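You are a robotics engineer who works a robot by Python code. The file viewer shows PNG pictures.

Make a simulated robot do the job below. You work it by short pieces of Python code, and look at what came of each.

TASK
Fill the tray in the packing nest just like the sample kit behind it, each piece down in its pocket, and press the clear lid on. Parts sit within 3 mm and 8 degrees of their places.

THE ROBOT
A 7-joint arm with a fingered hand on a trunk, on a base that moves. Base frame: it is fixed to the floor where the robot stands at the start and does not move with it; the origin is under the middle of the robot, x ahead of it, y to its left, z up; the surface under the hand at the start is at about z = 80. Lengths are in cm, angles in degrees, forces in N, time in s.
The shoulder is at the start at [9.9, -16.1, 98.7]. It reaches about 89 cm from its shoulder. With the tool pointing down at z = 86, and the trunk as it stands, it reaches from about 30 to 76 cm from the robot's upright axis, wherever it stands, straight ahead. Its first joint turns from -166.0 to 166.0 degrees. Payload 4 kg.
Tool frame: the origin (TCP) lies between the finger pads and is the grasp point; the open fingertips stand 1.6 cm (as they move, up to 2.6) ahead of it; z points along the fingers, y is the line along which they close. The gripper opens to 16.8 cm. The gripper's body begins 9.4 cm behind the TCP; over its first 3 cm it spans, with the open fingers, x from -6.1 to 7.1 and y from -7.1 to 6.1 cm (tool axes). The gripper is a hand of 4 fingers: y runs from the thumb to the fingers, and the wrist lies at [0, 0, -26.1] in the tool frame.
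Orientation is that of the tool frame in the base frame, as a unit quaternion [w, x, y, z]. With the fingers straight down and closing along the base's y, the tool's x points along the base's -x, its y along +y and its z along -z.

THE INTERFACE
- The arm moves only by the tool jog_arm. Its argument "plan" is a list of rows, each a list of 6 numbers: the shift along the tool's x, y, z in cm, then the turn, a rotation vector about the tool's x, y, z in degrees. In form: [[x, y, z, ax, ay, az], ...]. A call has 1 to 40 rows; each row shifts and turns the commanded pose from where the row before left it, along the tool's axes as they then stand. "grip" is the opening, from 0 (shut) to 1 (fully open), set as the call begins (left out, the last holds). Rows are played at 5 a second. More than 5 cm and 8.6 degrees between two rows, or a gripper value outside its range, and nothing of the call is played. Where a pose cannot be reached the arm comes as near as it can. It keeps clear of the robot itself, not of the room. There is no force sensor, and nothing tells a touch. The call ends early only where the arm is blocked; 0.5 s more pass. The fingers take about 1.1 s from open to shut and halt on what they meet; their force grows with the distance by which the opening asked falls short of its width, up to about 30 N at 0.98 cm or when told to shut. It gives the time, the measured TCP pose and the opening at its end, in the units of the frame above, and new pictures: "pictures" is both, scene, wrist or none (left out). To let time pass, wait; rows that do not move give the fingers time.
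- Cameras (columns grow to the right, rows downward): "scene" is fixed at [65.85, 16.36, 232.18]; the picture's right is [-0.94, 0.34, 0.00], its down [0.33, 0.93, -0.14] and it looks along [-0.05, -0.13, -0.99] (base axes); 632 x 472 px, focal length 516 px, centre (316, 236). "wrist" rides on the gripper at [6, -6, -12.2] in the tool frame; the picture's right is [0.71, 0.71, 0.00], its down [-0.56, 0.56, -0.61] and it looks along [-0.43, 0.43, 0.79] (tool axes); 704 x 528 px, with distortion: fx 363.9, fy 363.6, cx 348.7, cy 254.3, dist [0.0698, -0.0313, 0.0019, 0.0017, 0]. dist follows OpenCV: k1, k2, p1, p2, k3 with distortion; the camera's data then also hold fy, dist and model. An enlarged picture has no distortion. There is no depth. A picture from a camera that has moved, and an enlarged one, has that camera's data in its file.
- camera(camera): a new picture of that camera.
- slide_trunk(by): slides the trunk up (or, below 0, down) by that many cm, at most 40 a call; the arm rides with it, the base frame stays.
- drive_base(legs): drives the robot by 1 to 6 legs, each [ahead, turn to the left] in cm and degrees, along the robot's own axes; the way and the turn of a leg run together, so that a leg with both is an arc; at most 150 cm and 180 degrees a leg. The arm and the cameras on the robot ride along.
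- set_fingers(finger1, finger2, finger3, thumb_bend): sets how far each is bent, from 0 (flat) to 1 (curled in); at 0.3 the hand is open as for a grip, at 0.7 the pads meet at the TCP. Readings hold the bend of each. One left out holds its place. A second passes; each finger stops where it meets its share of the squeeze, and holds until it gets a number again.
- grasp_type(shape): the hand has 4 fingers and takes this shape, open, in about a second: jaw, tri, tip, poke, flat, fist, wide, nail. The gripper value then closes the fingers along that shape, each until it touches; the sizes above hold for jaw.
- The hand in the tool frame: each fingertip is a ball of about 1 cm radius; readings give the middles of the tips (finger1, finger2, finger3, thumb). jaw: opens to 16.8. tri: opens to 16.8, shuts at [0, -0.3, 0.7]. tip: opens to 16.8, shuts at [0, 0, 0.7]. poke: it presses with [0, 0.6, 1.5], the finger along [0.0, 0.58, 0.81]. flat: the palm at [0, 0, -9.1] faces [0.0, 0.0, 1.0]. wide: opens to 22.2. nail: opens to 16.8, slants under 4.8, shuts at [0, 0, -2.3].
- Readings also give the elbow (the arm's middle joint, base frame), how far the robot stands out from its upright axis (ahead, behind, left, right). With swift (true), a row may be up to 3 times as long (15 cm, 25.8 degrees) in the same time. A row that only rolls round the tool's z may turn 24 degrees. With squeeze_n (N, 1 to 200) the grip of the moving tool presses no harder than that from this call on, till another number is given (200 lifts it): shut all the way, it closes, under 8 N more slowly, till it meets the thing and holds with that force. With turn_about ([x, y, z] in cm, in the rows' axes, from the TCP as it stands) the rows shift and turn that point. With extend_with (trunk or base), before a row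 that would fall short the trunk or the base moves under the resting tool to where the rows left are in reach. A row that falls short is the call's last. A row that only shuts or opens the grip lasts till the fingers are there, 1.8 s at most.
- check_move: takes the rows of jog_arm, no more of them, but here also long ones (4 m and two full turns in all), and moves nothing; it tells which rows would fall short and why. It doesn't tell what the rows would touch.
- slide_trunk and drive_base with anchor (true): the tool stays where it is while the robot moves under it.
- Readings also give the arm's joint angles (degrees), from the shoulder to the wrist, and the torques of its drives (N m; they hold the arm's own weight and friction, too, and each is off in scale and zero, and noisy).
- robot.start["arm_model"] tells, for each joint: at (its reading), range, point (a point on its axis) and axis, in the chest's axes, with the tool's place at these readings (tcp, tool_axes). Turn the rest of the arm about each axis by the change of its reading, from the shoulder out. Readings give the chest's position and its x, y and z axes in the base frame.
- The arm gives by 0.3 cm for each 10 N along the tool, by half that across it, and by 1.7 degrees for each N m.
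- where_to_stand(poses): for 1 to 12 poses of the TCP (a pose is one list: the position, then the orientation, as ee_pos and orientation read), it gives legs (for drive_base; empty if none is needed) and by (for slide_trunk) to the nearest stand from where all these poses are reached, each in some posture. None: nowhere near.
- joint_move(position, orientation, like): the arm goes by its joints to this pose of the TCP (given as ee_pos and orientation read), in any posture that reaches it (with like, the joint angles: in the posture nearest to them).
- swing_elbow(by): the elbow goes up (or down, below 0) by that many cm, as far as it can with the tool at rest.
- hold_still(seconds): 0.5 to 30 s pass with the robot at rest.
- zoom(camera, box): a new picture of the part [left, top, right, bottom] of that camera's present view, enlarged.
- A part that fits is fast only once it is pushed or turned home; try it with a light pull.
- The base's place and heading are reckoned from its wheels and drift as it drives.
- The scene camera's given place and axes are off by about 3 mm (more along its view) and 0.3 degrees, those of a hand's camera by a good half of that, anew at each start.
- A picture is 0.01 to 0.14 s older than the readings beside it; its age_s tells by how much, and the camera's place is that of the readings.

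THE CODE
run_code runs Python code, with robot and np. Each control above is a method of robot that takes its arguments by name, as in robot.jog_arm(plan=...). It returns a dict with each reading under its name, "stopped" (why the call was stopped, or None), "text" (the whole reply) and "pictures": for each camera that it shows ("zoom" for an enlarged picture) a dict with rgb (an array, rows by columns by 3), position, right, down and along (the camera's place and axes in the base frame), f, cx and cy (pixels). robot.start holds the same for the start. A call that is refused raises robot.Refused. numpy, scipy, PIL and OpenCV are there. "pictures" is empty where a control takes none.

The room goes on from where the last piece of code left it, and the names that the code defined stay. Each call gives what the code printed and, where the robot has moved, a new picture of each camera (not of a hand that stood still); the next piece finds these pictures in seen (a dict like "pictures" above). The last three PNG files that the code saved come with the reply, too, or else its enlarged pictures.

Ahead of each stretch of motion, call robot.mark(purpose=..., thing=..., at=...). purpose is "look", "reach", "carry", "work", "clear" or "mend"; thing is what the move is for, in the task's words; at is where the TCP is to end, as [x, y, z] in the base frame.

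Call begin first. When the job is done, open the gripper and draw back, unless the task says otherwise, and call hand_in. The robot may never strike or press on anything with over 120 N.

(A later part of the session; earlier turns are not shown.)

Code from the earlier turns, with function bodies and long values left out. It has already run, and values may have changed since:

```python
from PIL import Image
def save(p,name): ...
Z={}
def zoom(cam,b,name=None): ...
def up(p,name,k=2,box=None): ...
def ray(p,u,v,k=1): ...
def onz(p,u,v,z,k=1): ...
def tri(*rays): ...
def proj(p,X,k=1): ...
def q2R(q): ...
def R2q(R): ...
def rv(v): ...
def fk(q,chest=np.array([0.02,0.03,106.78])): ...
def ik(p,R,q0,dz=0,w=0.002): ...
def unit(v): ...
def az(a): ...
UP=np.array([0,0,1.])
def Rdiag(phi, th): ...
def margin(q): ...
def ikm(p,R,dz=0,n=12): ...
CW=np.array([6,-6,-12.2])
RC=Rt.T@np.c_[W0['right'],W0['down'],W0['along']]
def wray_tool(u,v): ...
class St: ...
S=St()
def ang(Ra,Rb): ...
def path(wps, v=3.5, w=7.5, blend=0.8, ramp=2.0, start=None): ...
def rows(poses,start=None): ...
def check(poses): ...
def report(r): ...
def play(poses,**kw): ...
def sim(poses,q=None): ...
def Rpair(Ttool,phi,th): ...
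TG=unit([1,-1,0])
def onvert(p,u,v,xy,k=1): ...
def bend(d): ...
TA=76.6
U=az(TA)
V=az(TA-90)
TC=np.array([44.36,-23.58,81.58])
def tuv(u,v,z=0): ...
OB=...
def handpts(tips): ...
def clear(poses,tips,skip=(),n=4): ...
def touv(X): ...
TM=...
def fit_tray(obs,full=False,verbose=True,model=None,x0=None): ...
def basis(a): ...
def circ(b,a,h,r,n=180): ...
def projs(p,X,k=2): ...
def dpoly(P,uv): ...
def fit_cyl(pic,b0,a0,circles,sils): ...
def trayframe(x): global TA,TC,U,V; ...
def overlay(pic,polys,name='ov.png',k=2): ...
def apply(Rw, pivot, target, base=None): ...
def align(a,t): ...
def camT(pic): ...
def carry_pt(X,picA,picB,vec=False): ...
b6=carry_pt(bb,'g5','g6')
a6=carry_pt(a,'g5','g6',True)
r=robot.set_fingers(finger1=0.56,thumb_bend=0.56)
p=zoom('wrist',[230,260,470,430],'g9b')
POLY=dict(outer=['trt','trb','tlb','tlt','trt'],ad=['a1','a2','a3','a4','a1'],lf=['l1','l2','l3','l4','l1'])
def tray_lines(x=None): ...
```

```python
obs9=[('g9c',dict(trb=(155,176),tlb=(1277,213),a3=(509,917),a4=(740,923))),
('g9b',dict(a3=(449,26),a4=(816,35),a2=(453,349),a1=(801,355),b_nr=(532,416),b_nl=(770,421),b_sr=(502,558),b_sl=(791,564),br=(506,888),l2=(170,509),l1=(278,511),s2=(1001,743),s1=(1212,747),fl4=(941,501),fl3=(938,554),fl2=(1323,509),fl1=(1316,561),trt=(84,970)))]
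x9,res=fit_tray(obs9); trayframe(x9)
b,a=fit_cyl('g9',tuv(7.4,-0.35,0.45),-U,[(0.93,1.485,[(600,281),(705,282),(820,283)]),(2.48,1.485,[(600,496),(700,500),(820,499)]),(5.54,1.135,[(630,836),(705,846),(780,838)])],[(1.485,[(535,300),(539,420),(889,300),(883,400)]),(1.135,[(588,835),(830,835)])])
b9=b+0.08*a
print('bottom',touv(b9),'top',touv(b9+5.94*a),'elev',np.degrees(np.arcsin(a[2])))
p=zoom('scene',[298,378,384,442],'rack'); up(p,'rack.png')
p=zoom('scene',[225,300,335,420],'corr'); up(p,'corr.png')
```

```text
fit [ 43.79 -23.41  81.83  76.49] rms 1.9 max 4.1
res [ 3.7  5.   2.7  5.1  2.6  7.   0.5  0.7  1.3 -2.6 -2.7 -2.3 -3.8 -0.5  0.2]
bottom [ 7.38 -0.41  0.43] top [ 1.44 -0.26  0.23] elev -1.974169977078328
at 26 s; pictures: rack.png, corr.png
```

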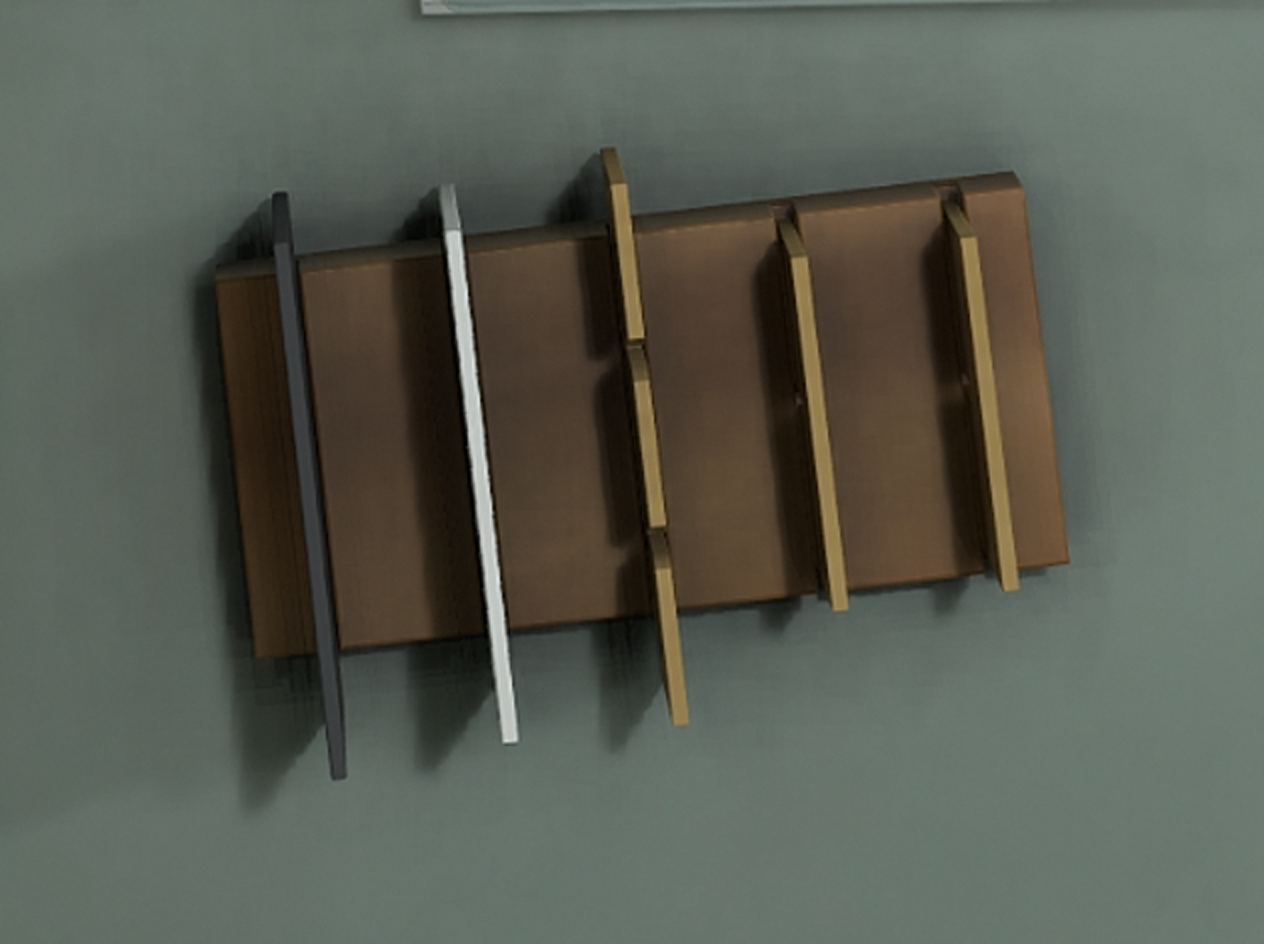

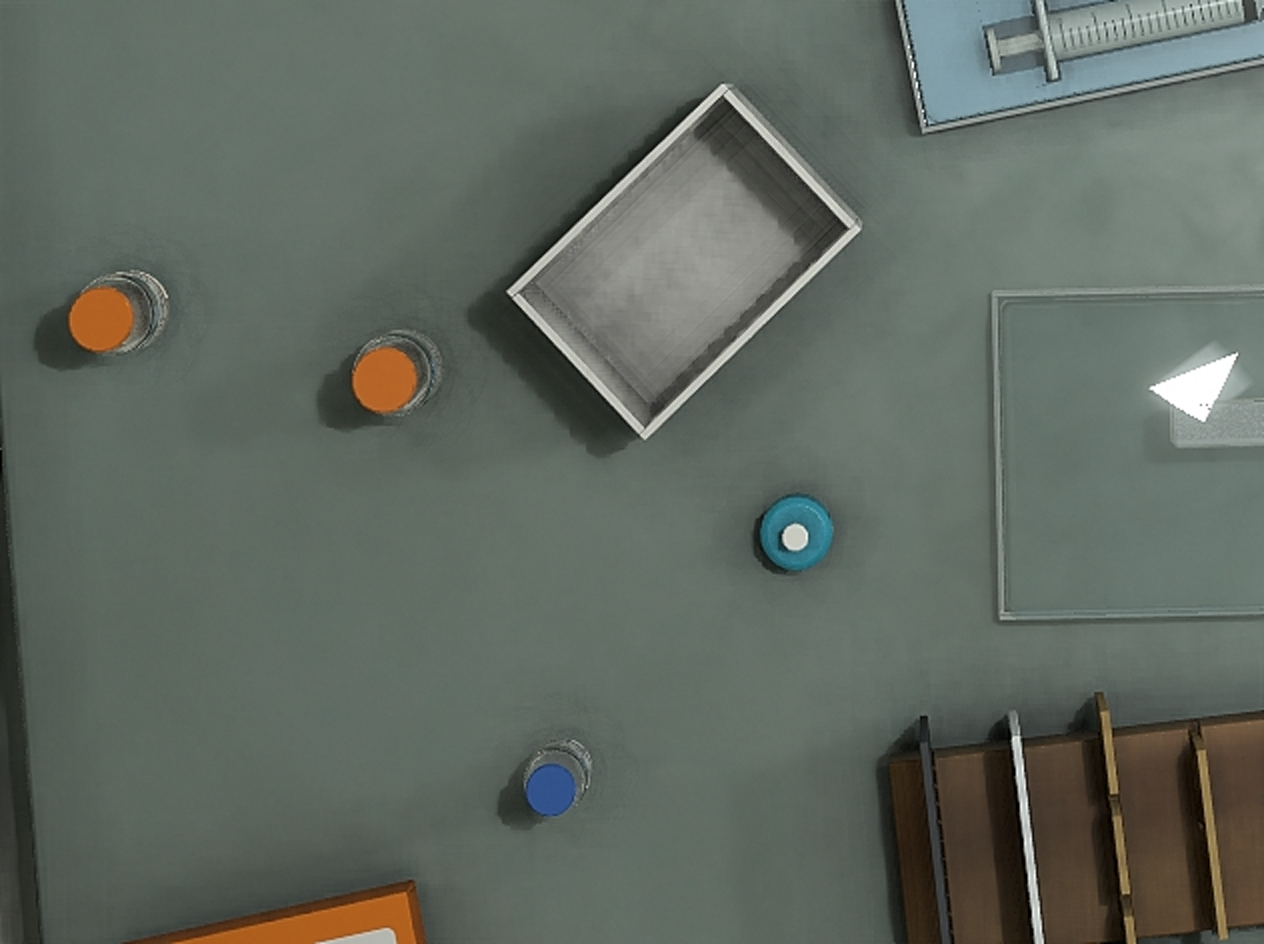

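```python
for n,(b_,t_,e_) in dict(dark=((280,192),(282,242),(339,779)),white=((447,185),(453,230),(510,743)),br=((608,149),(618,184),(681,725))).items():
    xb=onz(Z['rack'],*b_,80.3,2); xt=onvert(Z['rack'],*t_,xb,2); xe=onz(Z['rack'],*e_,xt[2],2); print(n,xb,xt,xe)
    OB[n]=(tuple((xb[:2]+xe[:2])/2),np.linalg.norm(xe[:2]-xb[:2])/2,0.2,np.degrees(np.arctan2(*(xe-xb)[1::-1])),xt[2]+0.5)
cs=[onz(Z['corr'],*q,87.2,2) for q in [(506,292),(724,84),(861,228),(645,439)]]; print(cs)
OB['box']=(tuple(np.mean(cs,0)[:2]),np.linalg.norm(cs[0]-cs[1])/2,np.linalg.norm(cs[1]-cs[2])/2,np.degrees(np.arctan2(*(cs[0]-cs[1])[1::-1])),87.2)
OB['rack']=((67.5,44),7.5,3.6,165,85.8); OB['nest']=((44.0,-23.5),10.1,7.2,TA,81.15); OB['tray']=((44.0,-23.5),8.5,5.62,TA,81.78)
Bx=onz(Z['ad6'],343,763,84.7,2); Ax=onz(Z['ad6'],832,257,83.1,2); print(Bx,Ax,onz(Z['corr'],415,882,83,2))
TB=unit([-1,1,0])
def tipsB(d): return [[12.5,0,-1.4],[0,d,0.7],[-d,0,0.7],[0,-12.5,-1.4]]
offB=TB*2.0+np.array([0,0,0.7])
for ph in [195,200,205,210]:
  for th in [60,65,70]:
    R=Rpair(TB,ph,th); p=np.r_[Bx[:2],82.45]+0.3*az(ph)-R@offB
    print(ph,th,clear([(p,R)],tipsB(3.55),skip=('blue',)))
```

```text
dark [73.27 37.89 80.3 ] [73.25 37.9  86.31] [75.5  47.26 86.31]
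white [70.18 38.86 80.3 ] [70.2  38.86 85.74] [72.34 47.85 85.74]
br [67.01 39.28 80.3 ] [67.02 39.28 84.7 ] [69.28 48.85 84.7 ]
[array([81.84, 18.42, 87.2 ]), array([72.25, 14.19, 87.2 ]), array([69.38, 20.55, 87.2 ]), array([78.92, 24.83, 87.2 ])]
[86.23 35.24 84.7 ] [75.37 30.14 83.1 ] [91.99 36.79 83.  ]
195 60 [('table', (1.01, 0, 7)), ('dark', (1.54, 0, 20)), ('adapter', (2.08, 0, 11)), ('rack', (2.18, 0, 19))]
195 65 [('table', (0.99, 0, 7)), ('dark', (1.38, 0, 20)), ('adapter', (1.4, 0, 12)), ('rack', (1.99, 0, 19))]
195 70 [('adapter', (0.48, 0, 12)), ('table', (0.7, 0, 10)), ('dark', (1.48, 0, 19)), ('rack', (1.94, 0, 19))]
200 60 [('table', (1.01, 0, 7)), ('dark', (2.42, 0, 19)), ('adapter', (2.46, 0, 12)), ('box', (2.79, 0, 12))]
200 65 [('table', (0.99, 0, 7)), ('adapter', (1.55, 0, 12)), ('dark', (2.34, 0, 19)), ('box', (2.78, 0, 12))]
200 70 [('adapter', (0.65, 0, 12)), ('table', (0.7, 0, 10)), ('dark', (2.3, 0, 19)), ('box', (2.78, 0, 12))]
205 60 [('table', (1.01, 0, 7)), ('box', (1.86, 0, 13)), ('adapter', (2.78, 0, 12)), ('dark', (3.23, 0, 19))]
205 65 [('table', (0.99, 0, 7)), ('box', (1.72, 0, 13)), ('adapter', (1.94, 0, 12)), ('dark', (3.2, 0, 19))]
205 70 [('table', (0.7, 0, 10)), ('adapter', (1.16, 0, 12)), ('box', (1.71, 0, 13)), ('dark', (3.2, 0, 19))]
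210 60 [('box', (0.87, 0, 13)), ('table', (1.01, 0, 7)), ('adapter', (2.33, 0, 18)), ('dark', (3.9, 0, 18))]
210 65 [('box', (0.63, 0, 13)), ('table', (0.99, 0, 7)), ('adapter', (1.74, 0, 19)), ('dark', (3.84, 0, 18))]
210 70 [('box', (0.59, 0, 13)), ('table', (0.7, 0, 10)), ('adapter', (0.93, 0, 19)), ('dark', (3.8, 0, 18))]
at 26 s; pictures: none, as the robot has not moved
```

```python
phB=203; Rb=Rpair(TB,phB,70); pb=np.r_[Bx[:2],82.45]+0.3*az(phB)-Rb@offB
preB=pb+az(phB)*3+UP*6
lift=(S.p+UP*6,S.R)
wB=[(np.array([52,-12,98.]),Rpair(TB,240,30)),(np.array([74,22,98.]),Rpair(TB,phB+3,62)),(preB,Rb,2.5)]
ps=path([lift]+wB+[(pb+az(phB)*0.8+UP*1.5,Rb),(pb,Rb)],v=4.5)
print(len(ps),check(ps),sim(ps),clear(ps[4:],tipsB(3.6),skip=('blue',)))
```

```text
25 every row is in reach
fingertips at the last pose, as now bent (base frame): [[88.6, 33.5, 86.9], [85.5, 25.4, 76.9], [78.4, 41.7, 76.9], [86.3, 38.3, 87.1]] (array([ 11., -49.,  77.,  54.,  14., -20., 145.]), np.float64(0.0)) [('table', (0.68, 20, 10)), ('adapter', (0.92, 20, 12)), ('box', (0.96, 17, 10)), ('dark', (2.5, 18, 18))]
at 26 s; pictures: scene, wrist
```

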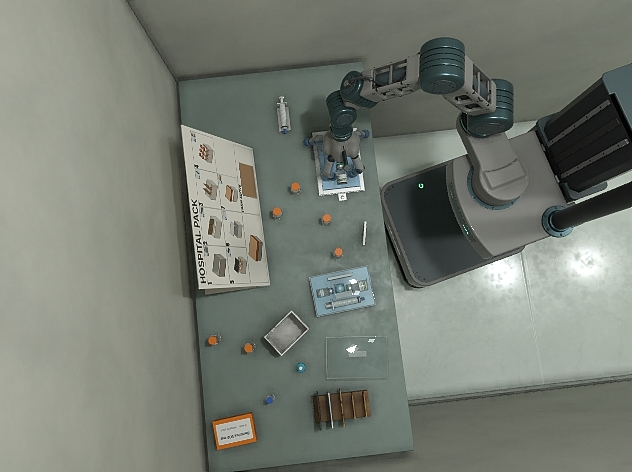

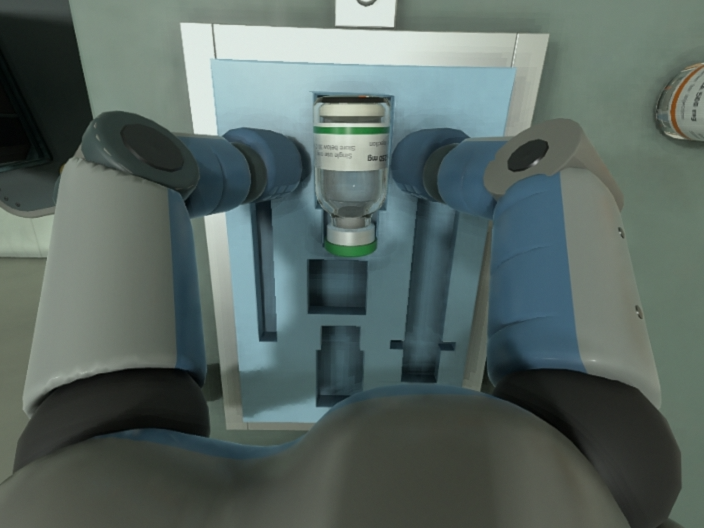

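```python
r=play(path([(S.p+UP*7,S.R)],v=2.5,ramp=1.5))
robot.mark(purpose='reach',thing='blue vial',at=[float(x) for x in pb])
wB=[(np.array([49,-14,99.]),Rpair(TB,245,26)),(np.array([76,27,100.]),Rpair(TB,phB+2,62)),(preB,Rb,2.5)]
ps=path(wB,v=4.5)
print(len(ps),clear(ps[:5],[[12.5,0,-1.4],[0,9,0.7],[-9,0,0.7],[0,-12.5,-1.4]]),clear(ps[4:],tipsB(3.6)))
robot.set_fingers(finger1=0.0,thumb_bend=0.0,finger2=0.57,finger3=0.57)
r=play(ps)
p=zoom('wrist',[230,150,470,330],'b1'); up(p,'b1.png')
```

```text
t 27.3 stopped None pos [ 43.94 -21.47  89.74] err [ 0.   -0.08  0.09] rot err [-0.15 -0.05 -0.04] gap 3.99 fingers
 tips [[3.9, 0.0, 0.73], [0.02, 12.54, -1.39], [-12.59, 0.0, -1.48], [-0.05, -3.85, 0.71]] q [86.7, -62.1, 23.2, 106.4, -27.3, 51.0, 53.6] chest z 106.93
22 [('tray', (5.03, 0, 7)), ('nest', (5.63, 0, 7)), ('table', (6.78, 0, 7)), ('o1', (8.41, 0, 0))] [('box', (1.69, 16, 10)), ('dark', (2.47, 17, 17)), ('rack', (3.13, 17, 17)), ('blue', (3.2, 17, 7))]
t 33.5 stopped None pos [83.22 33.95 90.7 ] err [-0.   -0.01  0.13] rot err [-0.07  0.28 -0.18] gap 15.53 fingers
 tips [[11.63, -0.04, -0.91], [-0.04, 5.57, 1.37], [-5.5, 0.0, 1.3], [-0.05, -12.36, -1.31]] q [17.8, -57.6, 62.4, 68.4, 16.7, -19.0, 146.6] chest z 106.48
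at 33 s; pictures: scene, wrist, b1.png
```

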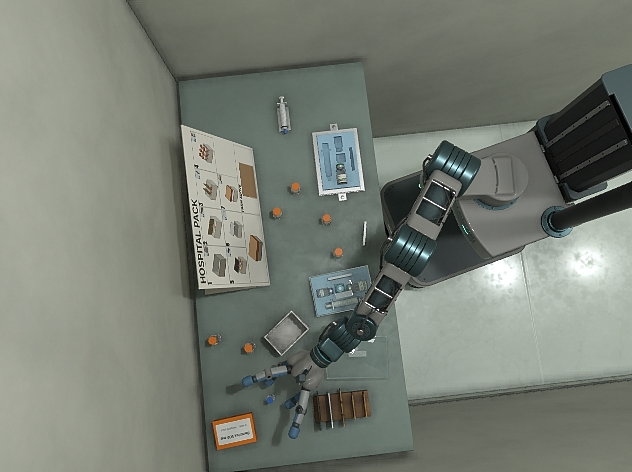

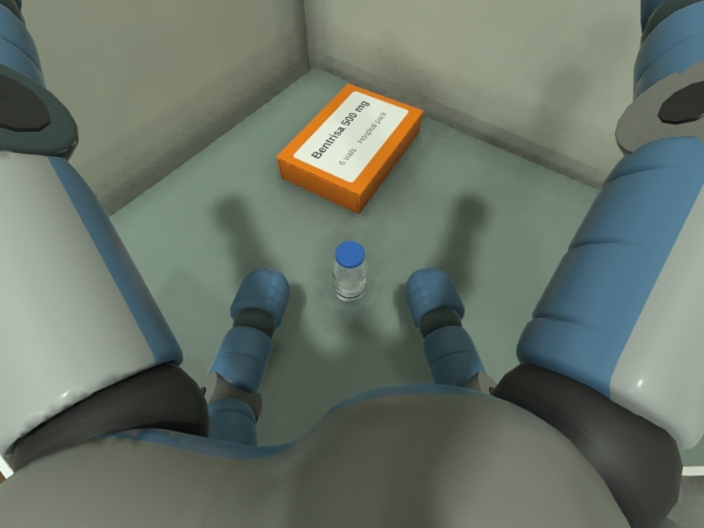

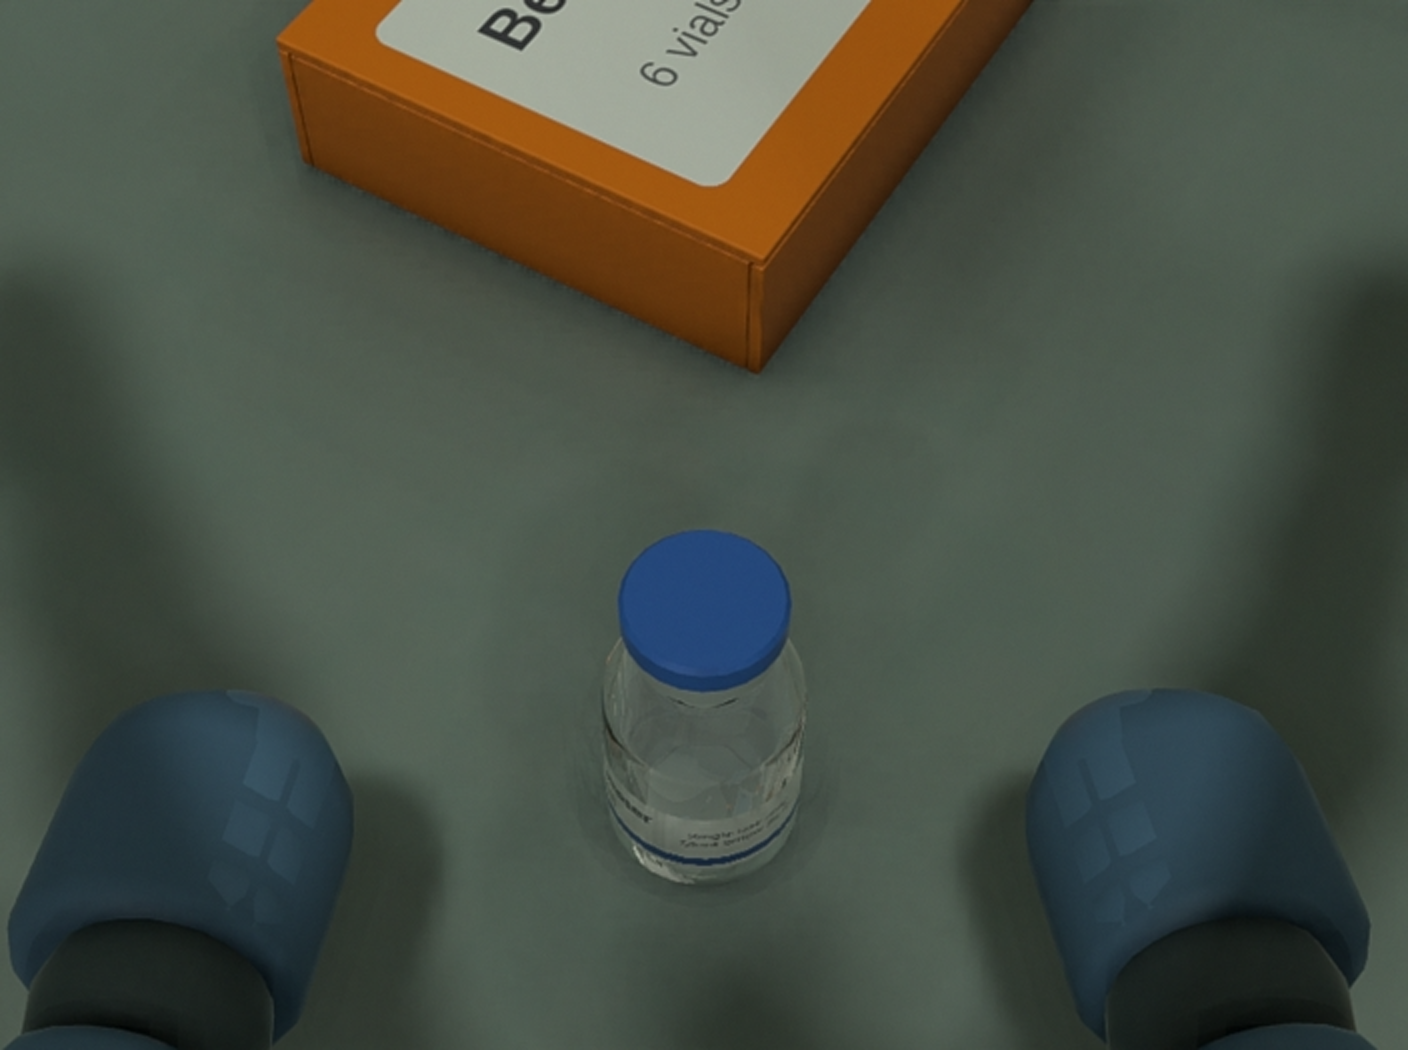

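```python
print(S.r['bend'])
r=robot.set_fingers(finger2=0.57,finger3=0.57); S.r=r; report(r); print(r['bend'])
p=zoom('scene',[225,300,335,420],'corr2')
im=np.hstack([Z['corr']['rgb'],Z['corr2']['rgb']]); Image.fromarray(im.astype(np.uint8)).save('cmp.png')
p=zoom('wrist',[270,210,430,330],'b2'); up(p,'b2.png')
```

```text
[0.11, 0.48, 0.48, 0.04]
t 34.8 stopped None pos [83.17 33.98 90.67] err [-0.05  0.02  0.1 ] rot err [-0.04  0.23 -0.03] gap 16.15 fingers
 tips [[12.61, 0.01, -1.44], [0.03, 5.34, 1.26], [-4.92, 0.0, 1.12], [-0.05, -12.36, -1.31]] q [17.8, -57.7, 62.4, 68.5, 16.8, -19.1, 146.6] chest z 106.48
[0.0, 0.48, 0.51, 0.04]
at 35 s; pictures: scene, wrist, corr2.png, cmp.png, b2.png
```

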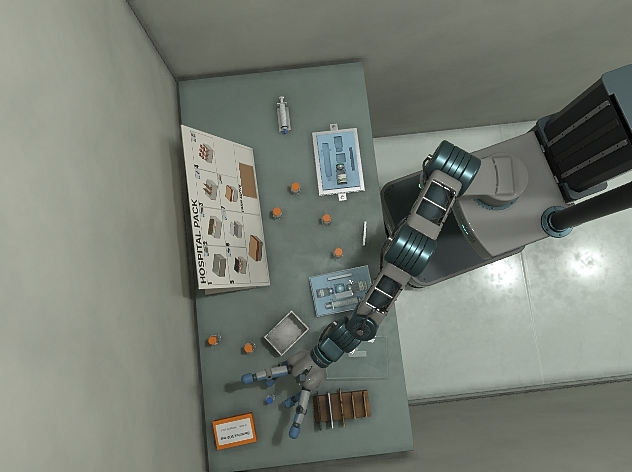

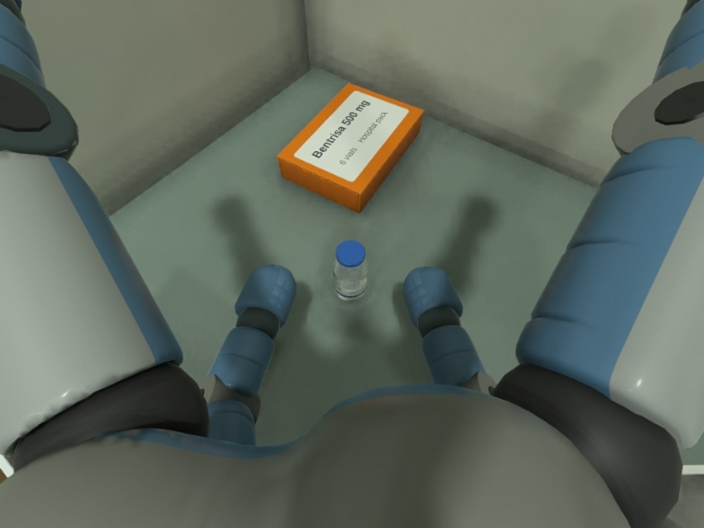

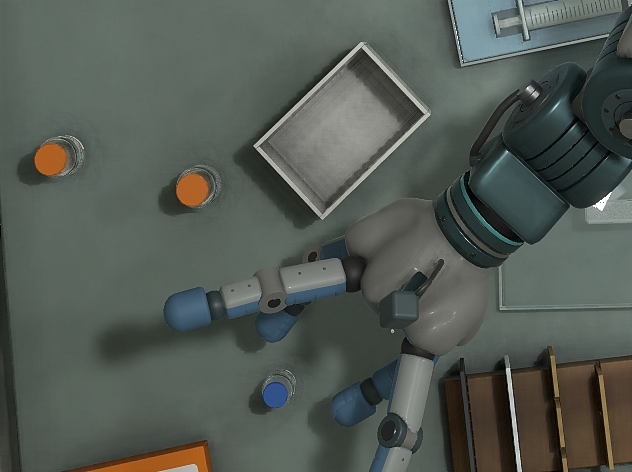

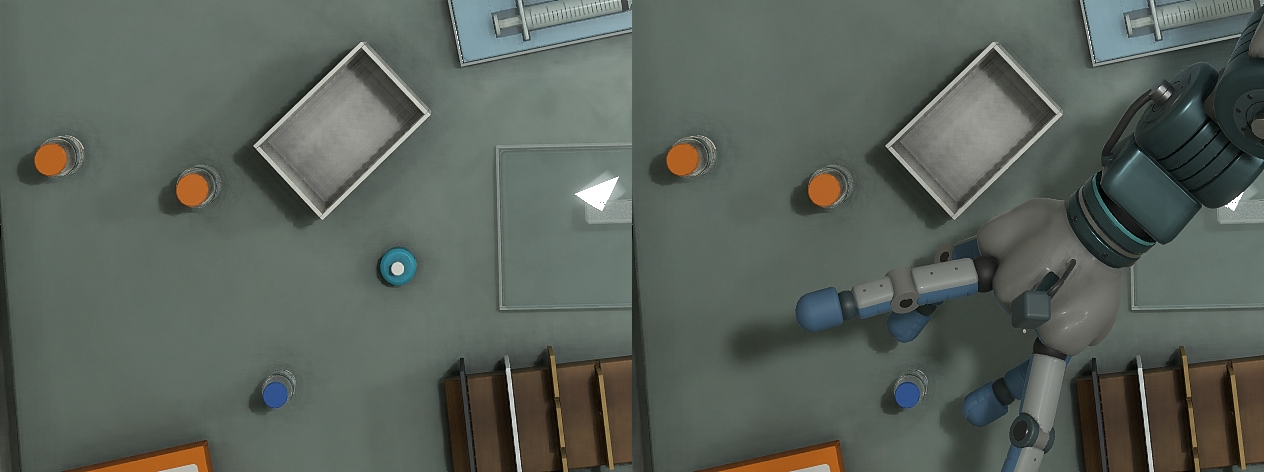

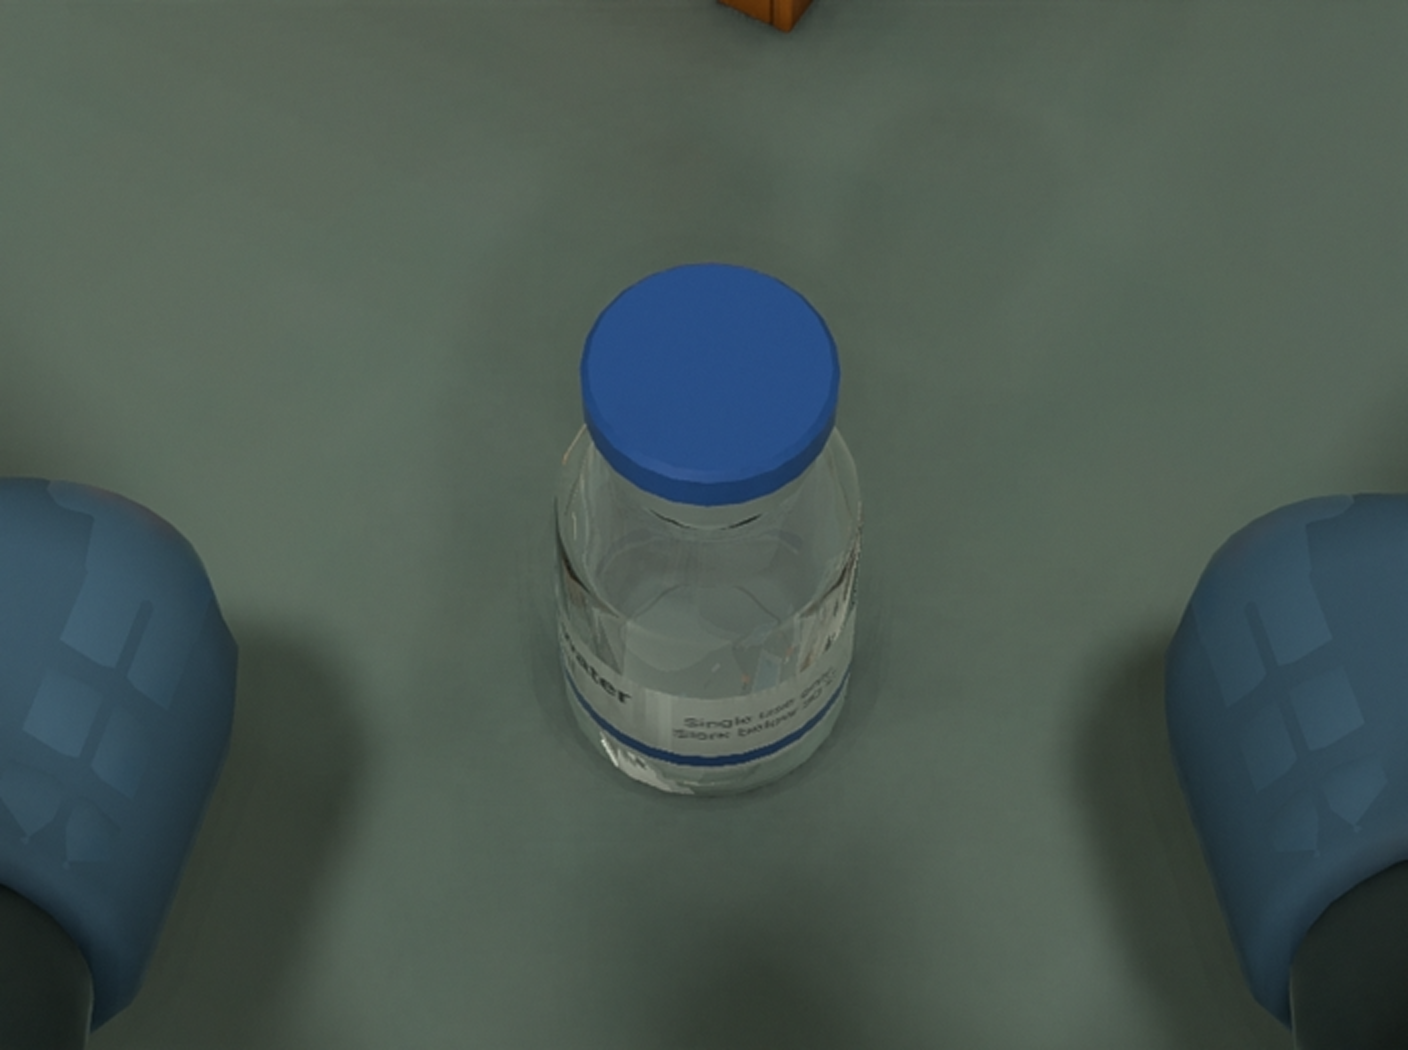

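```python
r=robot.hold_still(seconds=1.5); S.r=r; report(r); print(r['bend'])
p=zoom('wrist',[270,210,430,330],'b3'); up(p,'b3.png')
print(tri(ray(Z['b2'],710,368,2),ray(Z['ad6'],343,763,2)), onz(Z['b2'],710,368,84.75,2), onz(Z['b1'],705,601,84.75,2))
print(tri(ray(Z['b1'],765,261,2),ray(Z['corr'],415,882,2)),onz(Z['b1'],759,373,80.1,2))
```

```text
t 36.3 stopped None pos [83.17 33.98 90.67] err [-0.05  0.02  0.1 ] rot err [-0.04  0.23 -0.03] gap 16.15 fingers
 tips [[12.61, 0.01, -1.44], [0.03, 5.34, 1.26], [-3.94, 0.0, 0.69], [-0.05, -12.36, -1.31]] q [17.8, -57.7, 62.4, 68.5, 16.8, -19.1, 146.6] chest z 106.48
[0.0, 0.48, 0.56, 0.04]
(array([86.33, 35.3 , 84.04]), [0.03, 0.03]) [85.92 35.1  84.75] [85.9  35.09 84.75]
(array([92.06, 36.85, 82.6 ]), [0.01, 0.01]) [92.24 36.94 80.1 ]
at 36 s; pictures: scene, wrist, b3.png
```

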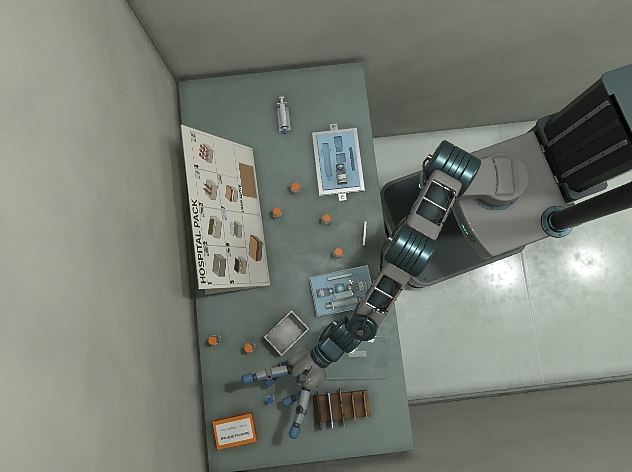

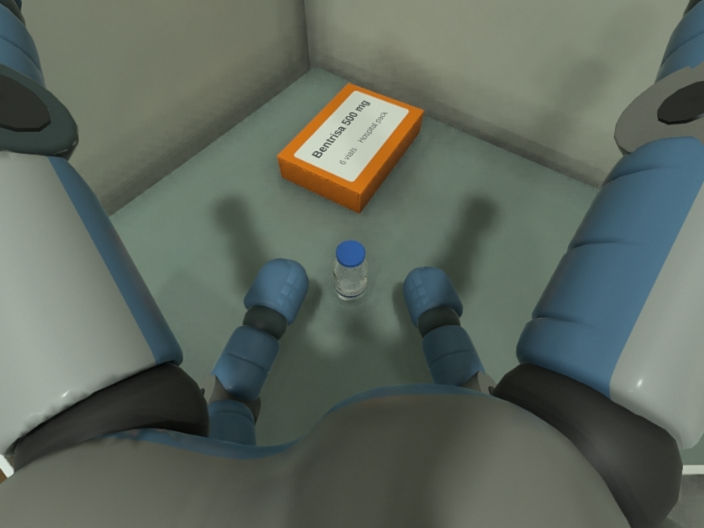

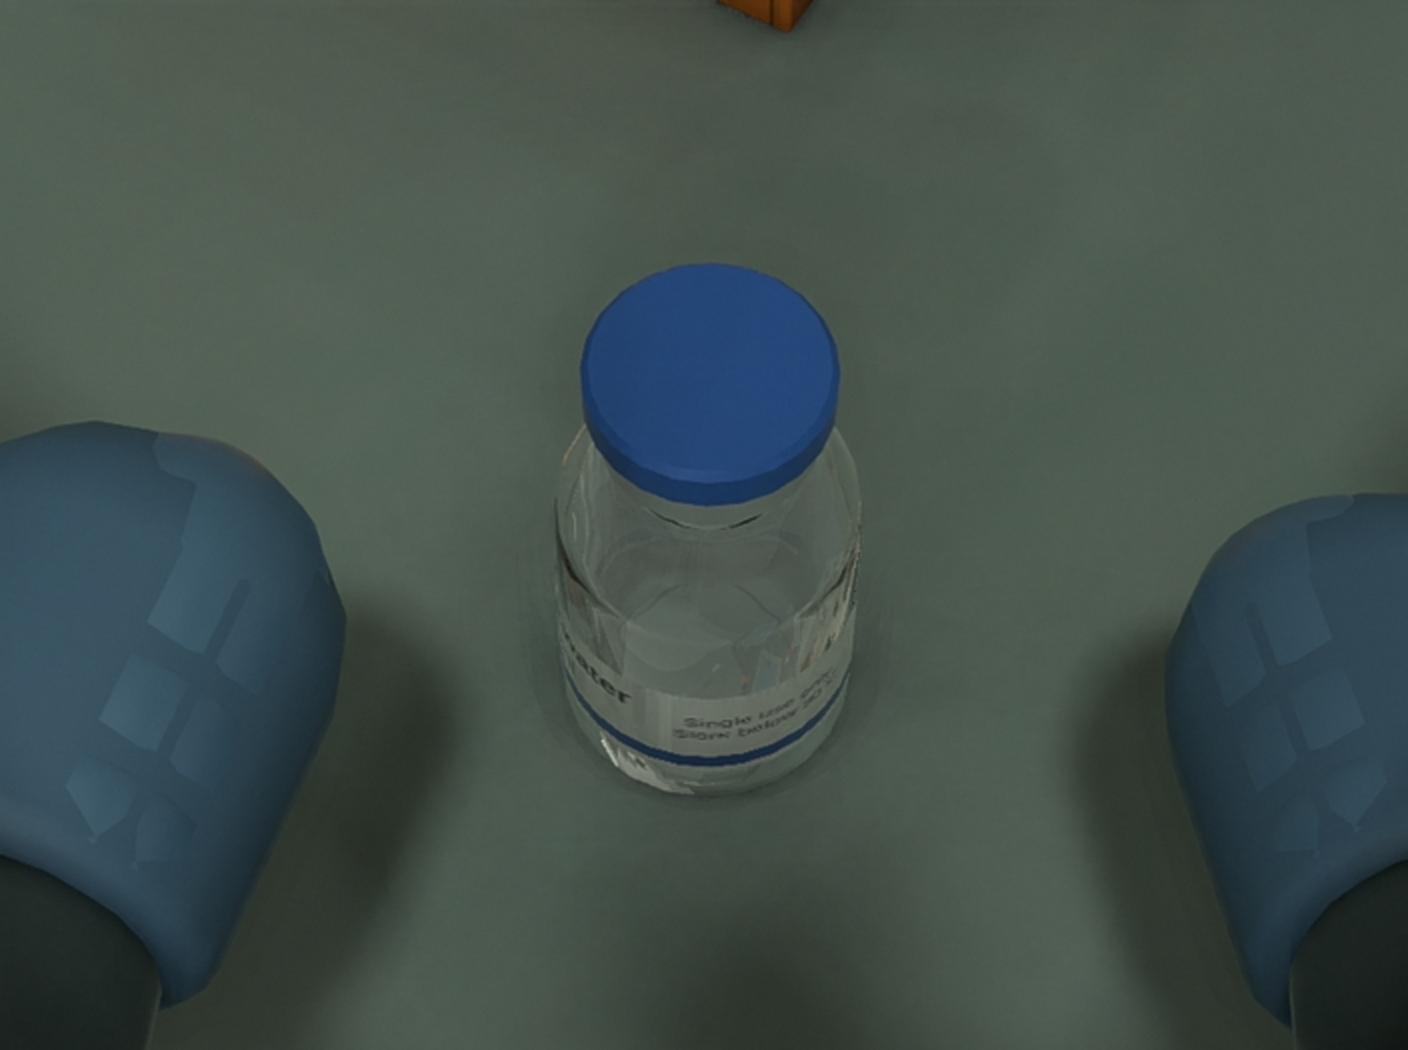

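```python
r=robot.set_fingers(finger2=0.565,finger3=0.565,thumb_bend=0.05); S.r=r; report(r); print(r['bend'])
```

```text
t 37.6 stopped None pos [83.17 33.98 90.67] err [-0.05  0.02  0.1 ] rot err [-0.04  0.23 -0.03] gap 16.14 fingers
 tips [[12.61, 0.01, -1.44], [0.06, 4.6, 0.97], [-3.94, -0.05, 0.72], [-0.05, -12.36, -1.31]] q [17.8, -57.7, 62.4, 68.5, 16.8, -19.1, 146.6] chest z 106.48
[0.0, 0.52, 0.56, 0.04]
at 38 s; pictures: scene, wrist
```

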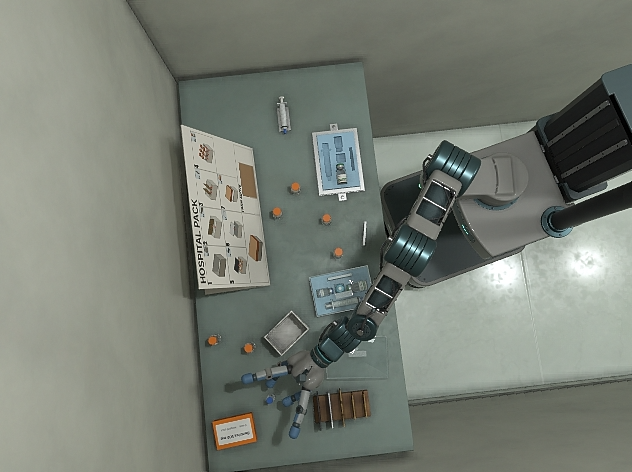

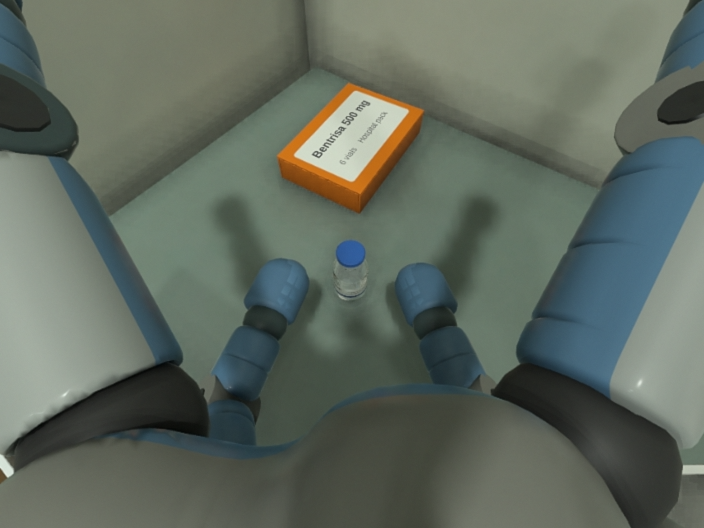

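```python
def width_at(p,a,b,X): return np.linalg.norm(np.array(a)-b)/2/p['f']*((np.array(X)-p['position'])@p['along'])
print('cap d (scene)',width_at(Z['ad6'],(294,763),(393,763),Bx),'sample cap',width_at(Z['kit6'],(478,404),(492,500),[59.5,12.6,82]),'body',width_at(Z['kit6'],(300,424),(319,542),[62,12.6,82]),'len',width_at(Z['kit6'],(238,503),(492,452),[62,12.6,82]))
print('green len',width_at(Z['kit6'],(700,411),(1036,357),[52,14,82]),'green d',width_at(Z['kit6'],(912,301),(936,448),[52,14,82]),'gcap',width_at(Z['kit6'],(712,355),(728,460),[52,14,82]))
for zt in [84.4,84.6,84.8]:
    X=onz(Z['b3'],710,368,zt,2); print(zt,X,'cap d',width_at(Z['b3'],(581,372),(840,372),X),'foot',onvert(Z['b3'],705,797,X[:2]+0.98*az(phB)[:2],2))
```

```text
cap d (scene) 1.7363804321380343 sample cap 1.7850551679837046 body 2.1973601341638016 len 4.762964962220222
green len 6.268891036939687 green d 2.743744435976198 gcap 1.9565355346213849
84.4 [86.13 35.18 84.4 ] cap d 1.7717473026465 foot [85.22 34.82 79.55]
84.6 [86.01 35.14 84.6 ] cap d 1.752541369826485 foot [85.1  34.77 79.82]
84.8 [85.89 35.09 84.8 ] cap d 1.7333354370064689 foot [84.98 34.72 80.1 ]
at 38 s; pictures: none, as the robot has not moved
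```

```python
def intool(pic,X,vec=False):
    c,Rc=camT(pic); Rm=Rc@RC.T
    return Rm.T@X if vec else Rm.T@(X-c)+CW
b2_,a2_=fit_cyl('g2',np.array([42.6,-10.2,80]),UP,[(0.93,1.485,[(560,562),(690,558),(820,562)]),(2.48,1.485,[(560,829),(690,832),(820,831)])],[(1.485,[(478,610),(482,800),(904,610),(901,800)])])
print(b2_,a2_)
for pic,(bq,aq) in dict(g2=(b2_,a2_),g6=(b6,a6)).items():
    bt=intool(pic,bq); at_=intool(pic,aq,True); c=TG*2.25+[0,0,0.7]; h=(c-bt)@at_; o=bt+h*at_-c
    print(pic,'h',h,'offset',o,np.linalg.norm(o))
```

```text
res [ 3.8  4.7  4.3  3.8  4.8  5.2 -5.5 -4.1 -6.2 -3.5]
[ 42.26 -10.59  79.95] [0.05 0.05 1.  ]
g2 h 3.1832696151273803 offset [-0.01 -0.06 -0.09] 0.10738650242226765
g6 h 2.880655040732923 offset [-0.01  0.03  0.06] 0.06886846614818222
at 38 s; pictures: none, as the robot has not moved
```

```python
Bv=np.array([85.92,35.10,82.4])+0.05*az(phB+90)*1
right_w=Z['b3']['right']; Bv=np.array([85.92,35.10,82.4])+0.07*np.array(right_w)
offB=TB*2.05+np.array([0,0,0.7]); pb=Bv+0.4*az(phB)-Rb@offB
ps=path([(pb+az(phB)*1.0+UP*2.0,Rb),(pb,Rb)],v=1.2)
print(clear(ps,tipsB(3.6),skip=('blue',)))
robot.set_fingers(finger2=0.58,finger3=0.58)
r=play(ps); print(r['bend'])
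p=zoom('wrist',[270,190,430,310],'b4'); up(p,'b4.png')
p=zoom('scene',[240,360,320,420],'b4s'); up(p,'b4s.png')
```

```text
[('table', (0.68, 7, 10)), ('adapter', (0.84, 7, 12)), ('box', (1.69, 2, 11)), ('dark', (2.42, 2, 18))]
t 40.6 stopped None pos [85.54 34.93 84.72] err [-0.08  0.03  0.15] rot err [-0.13  0.01 -0.01] gap 16.14 fingers
 tips [[12.61, 0.01, -1.44], [-0.05, 3.64, 0.7], [-3.69, -0.04, 0.68], [-0.05, -12.36, -1.31]] q [10.8, -48.0, 74.3, 57.9, 14.2, -20.9, 145.2] chest z 106.48
[0.0, 0.57, 0.57, 0.04]
at 41 s; pictures: scene, wrist, b4.png, b4s.png
```

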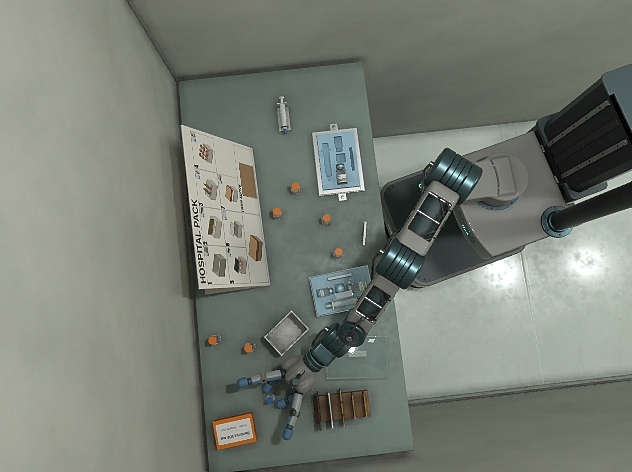

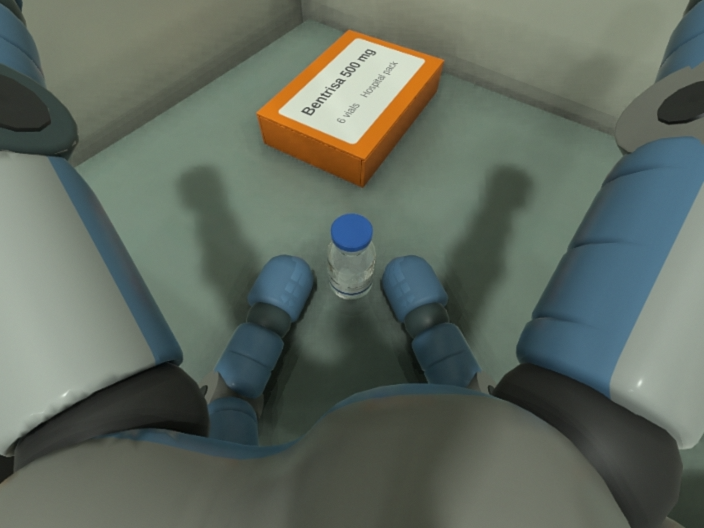

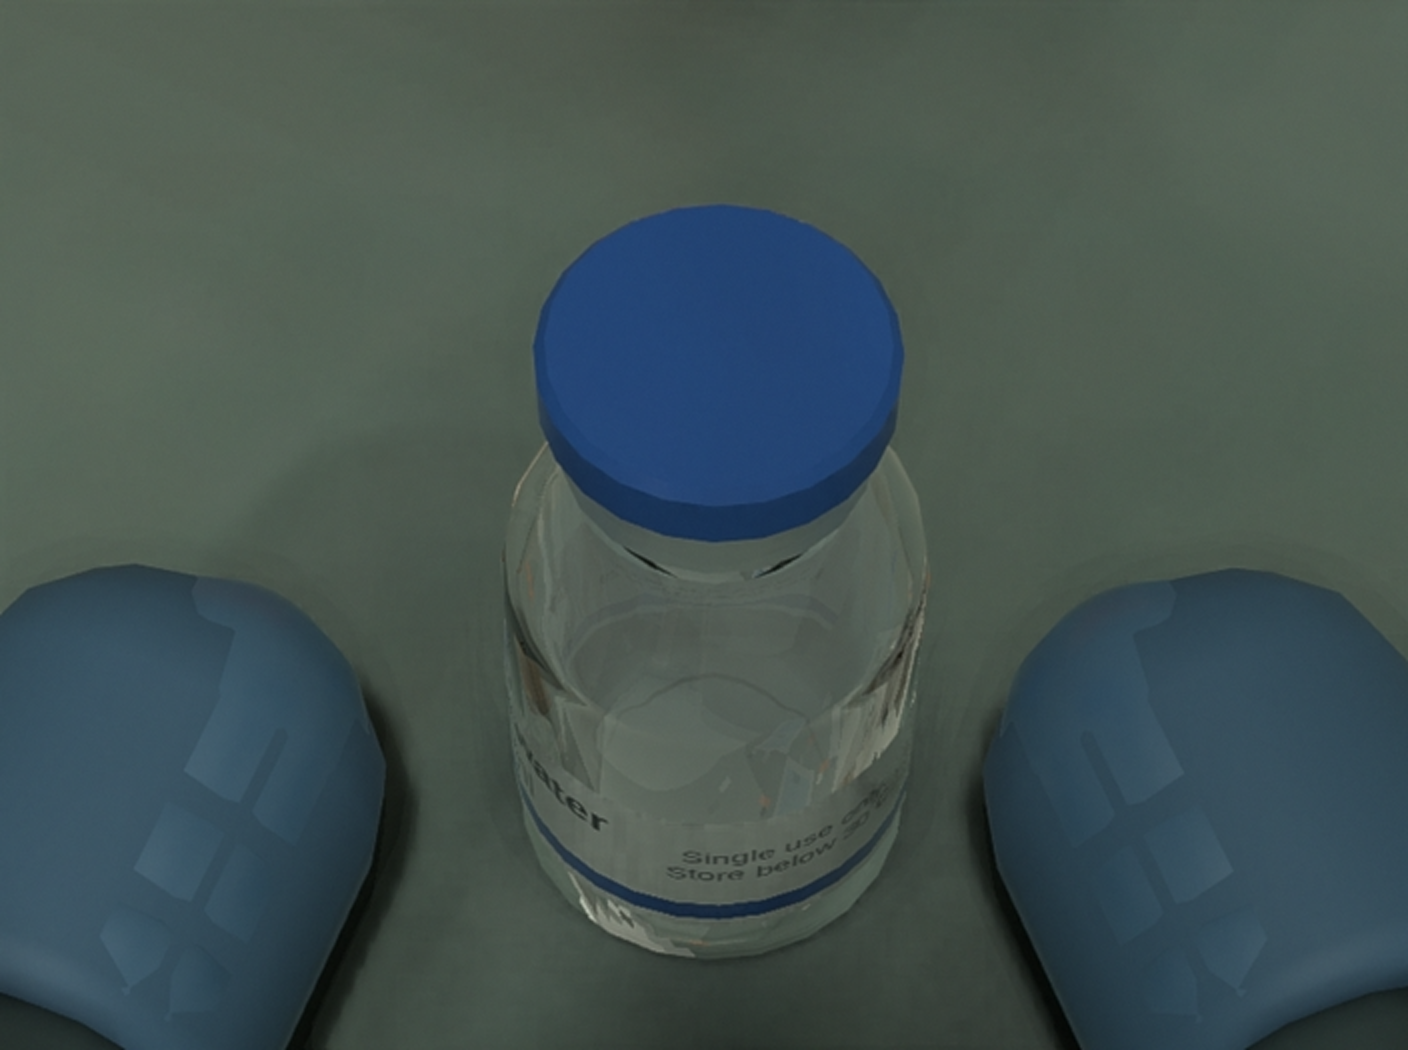

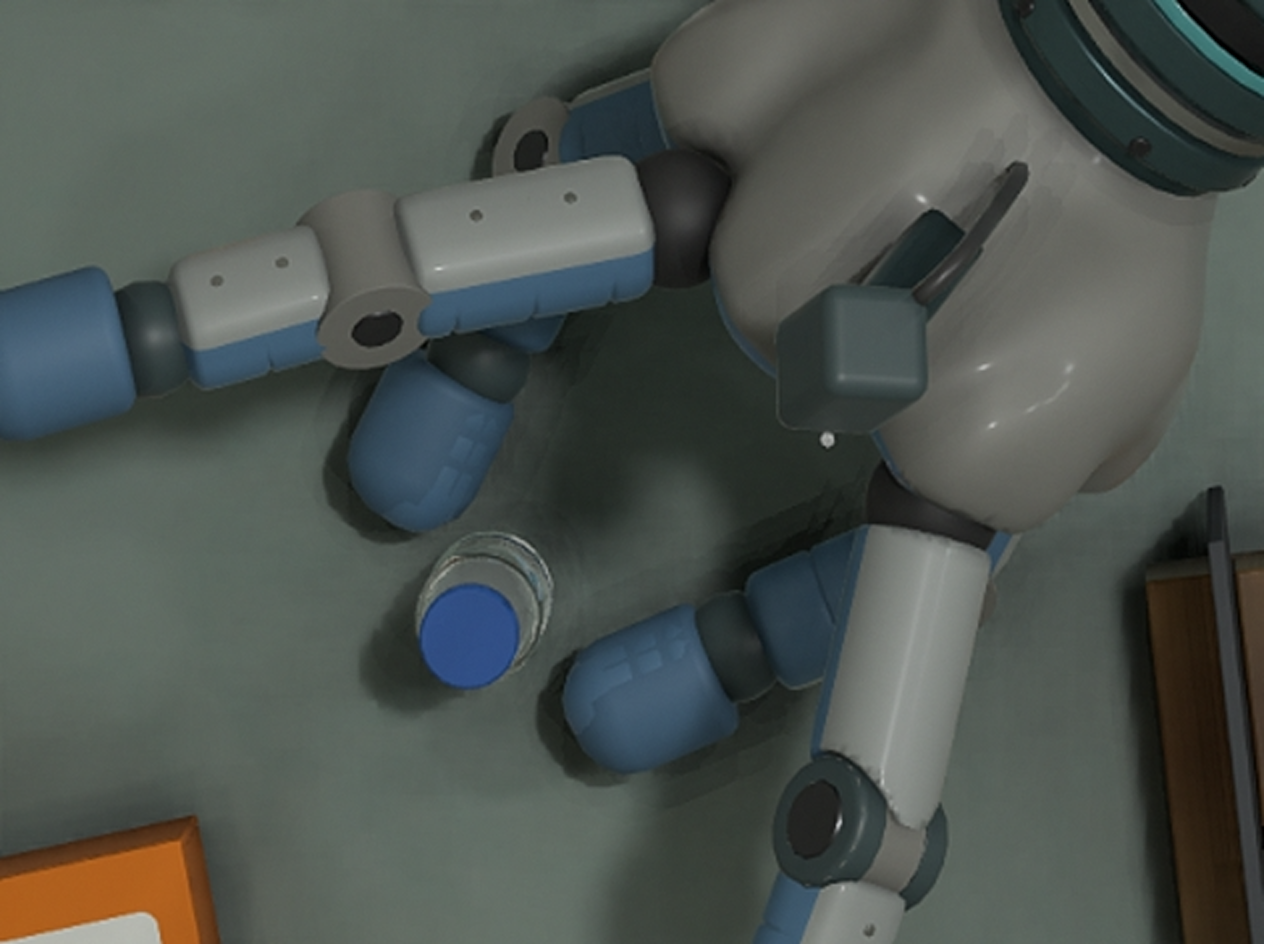

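```python
X,e_=tri(ray(Z['b4'],719,352,2),ray(Z['b3'],710,368,2)); print('tri',X,e_)
for zt in [84.6,84.8,85.0]:
    X=onz(Z['b4'],719,352,zt,2); foot=onvert(Z['b4'],710,962,X[:2]+0.98*az(phB)[:2],2)
    c=intool('b4',np.r_[X[:2],82.4]); o=Rb@(c-offB)
    print(zt,X,'cap d',width_at(Z['b4'],(533,352),(904,352),X),'foot',foot[2],'fwd',-o@az(phB),'right',o@Z['b4']['right'],'up',o[2])
pm=np.array(S.r['ee_pos']); Rm=q2R(S.r['orientation']); tips=np.array(S.r['fingertips'])
print([proj(Z['b4s'],pm+Rm@t,2) for t in tips], [proj(Z['b4'],pm+Rm@t,2) for t in tips[1:3]])
c,Rc=camT('b4'); print([proj(Z['b4'],c+Rc@RC.T@(t-CW),2) for t in tips[1:3]])
```

```text
tri [87.56 35.78 81.94] [0.0, 0.0]
84.6 [85.79 35.05 84.6 ] cap d 1.7615910813538835 foot 79.87229047986435 fwd 0.37774467781153603 right 0.12610945875372576 up -0.17408043730016454
84.8 [85.66 35.   84.8 ] cap d 1.7329705926235195 foot 80.18351757004343 fwd 0.2337876646564477 right 0.12434782397708544 up -0.17443449357908666
85.0 [85.52 34.94 85.  ] cap d 1.7043501038931554 foot 80.49474466022251 fwd 0.08983065150135885 right 0.12258618920044384 up -0.17478854985800996
[array([ 17.95, 360.78]), array([427.69, 463.77]), array([622.03, 683.51]), array([ 735.8 , 1178.99])] [array([1195.11,  710.81]), array([226.15, 710.42])]
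[array([1169.12,  718.43]), array([197.22, 716.53])]
at 41 s; pictures: none, as the robot has not moved
```

```python
r=play(path([(S.p+0.15*np.array(Z['b4']['right'])-UP*0.15,Rb)],v=0.3))
r=robot.set_fingers(finger2=0.635,finger3=0.635); S.r=r; report(r); print(r['bend'])
p=zoom('wrist',[270,190,430,310],'b5'); up(p,'b5.png')
```

```text
t 41.2 stopped None pos [85.62 34.77 84.47] err [-0.06  0.01  0.05] rot err [-0.15  0.15 -0.12] gap 16.14 fingers
 tips [[12.61, 0.01, -1.44], [-0.05, 3.64, 0.7], [-3.69, -0.04, 0.68], [-0.05, -12.36, -1.31]] q [10.9, -47.9, 74.5, 57.8, 14.1, -21.0, 145.1] chest z 106.48
t 42.5 stopped None pos [85.62 34.8  84.45] err [-0.06  0.04  0.03] rot err [-0.15  0.15 -0.12] gap 16.14 fingers
 tips [[12.61, 0.01, -1.44], [-0.06, 2.81, 0.72], [-2.79, 0.07, 0.71], [-0.05, -12.36, -1.31]] q [10.8, -47.8, 74.5, 57.8, 14.1, -20.9, 145.1] chest z 106.48
[0.0, 0.61, 0.61, 0.04]
at 43 s; pictures: scene, wrist, b5.png
```

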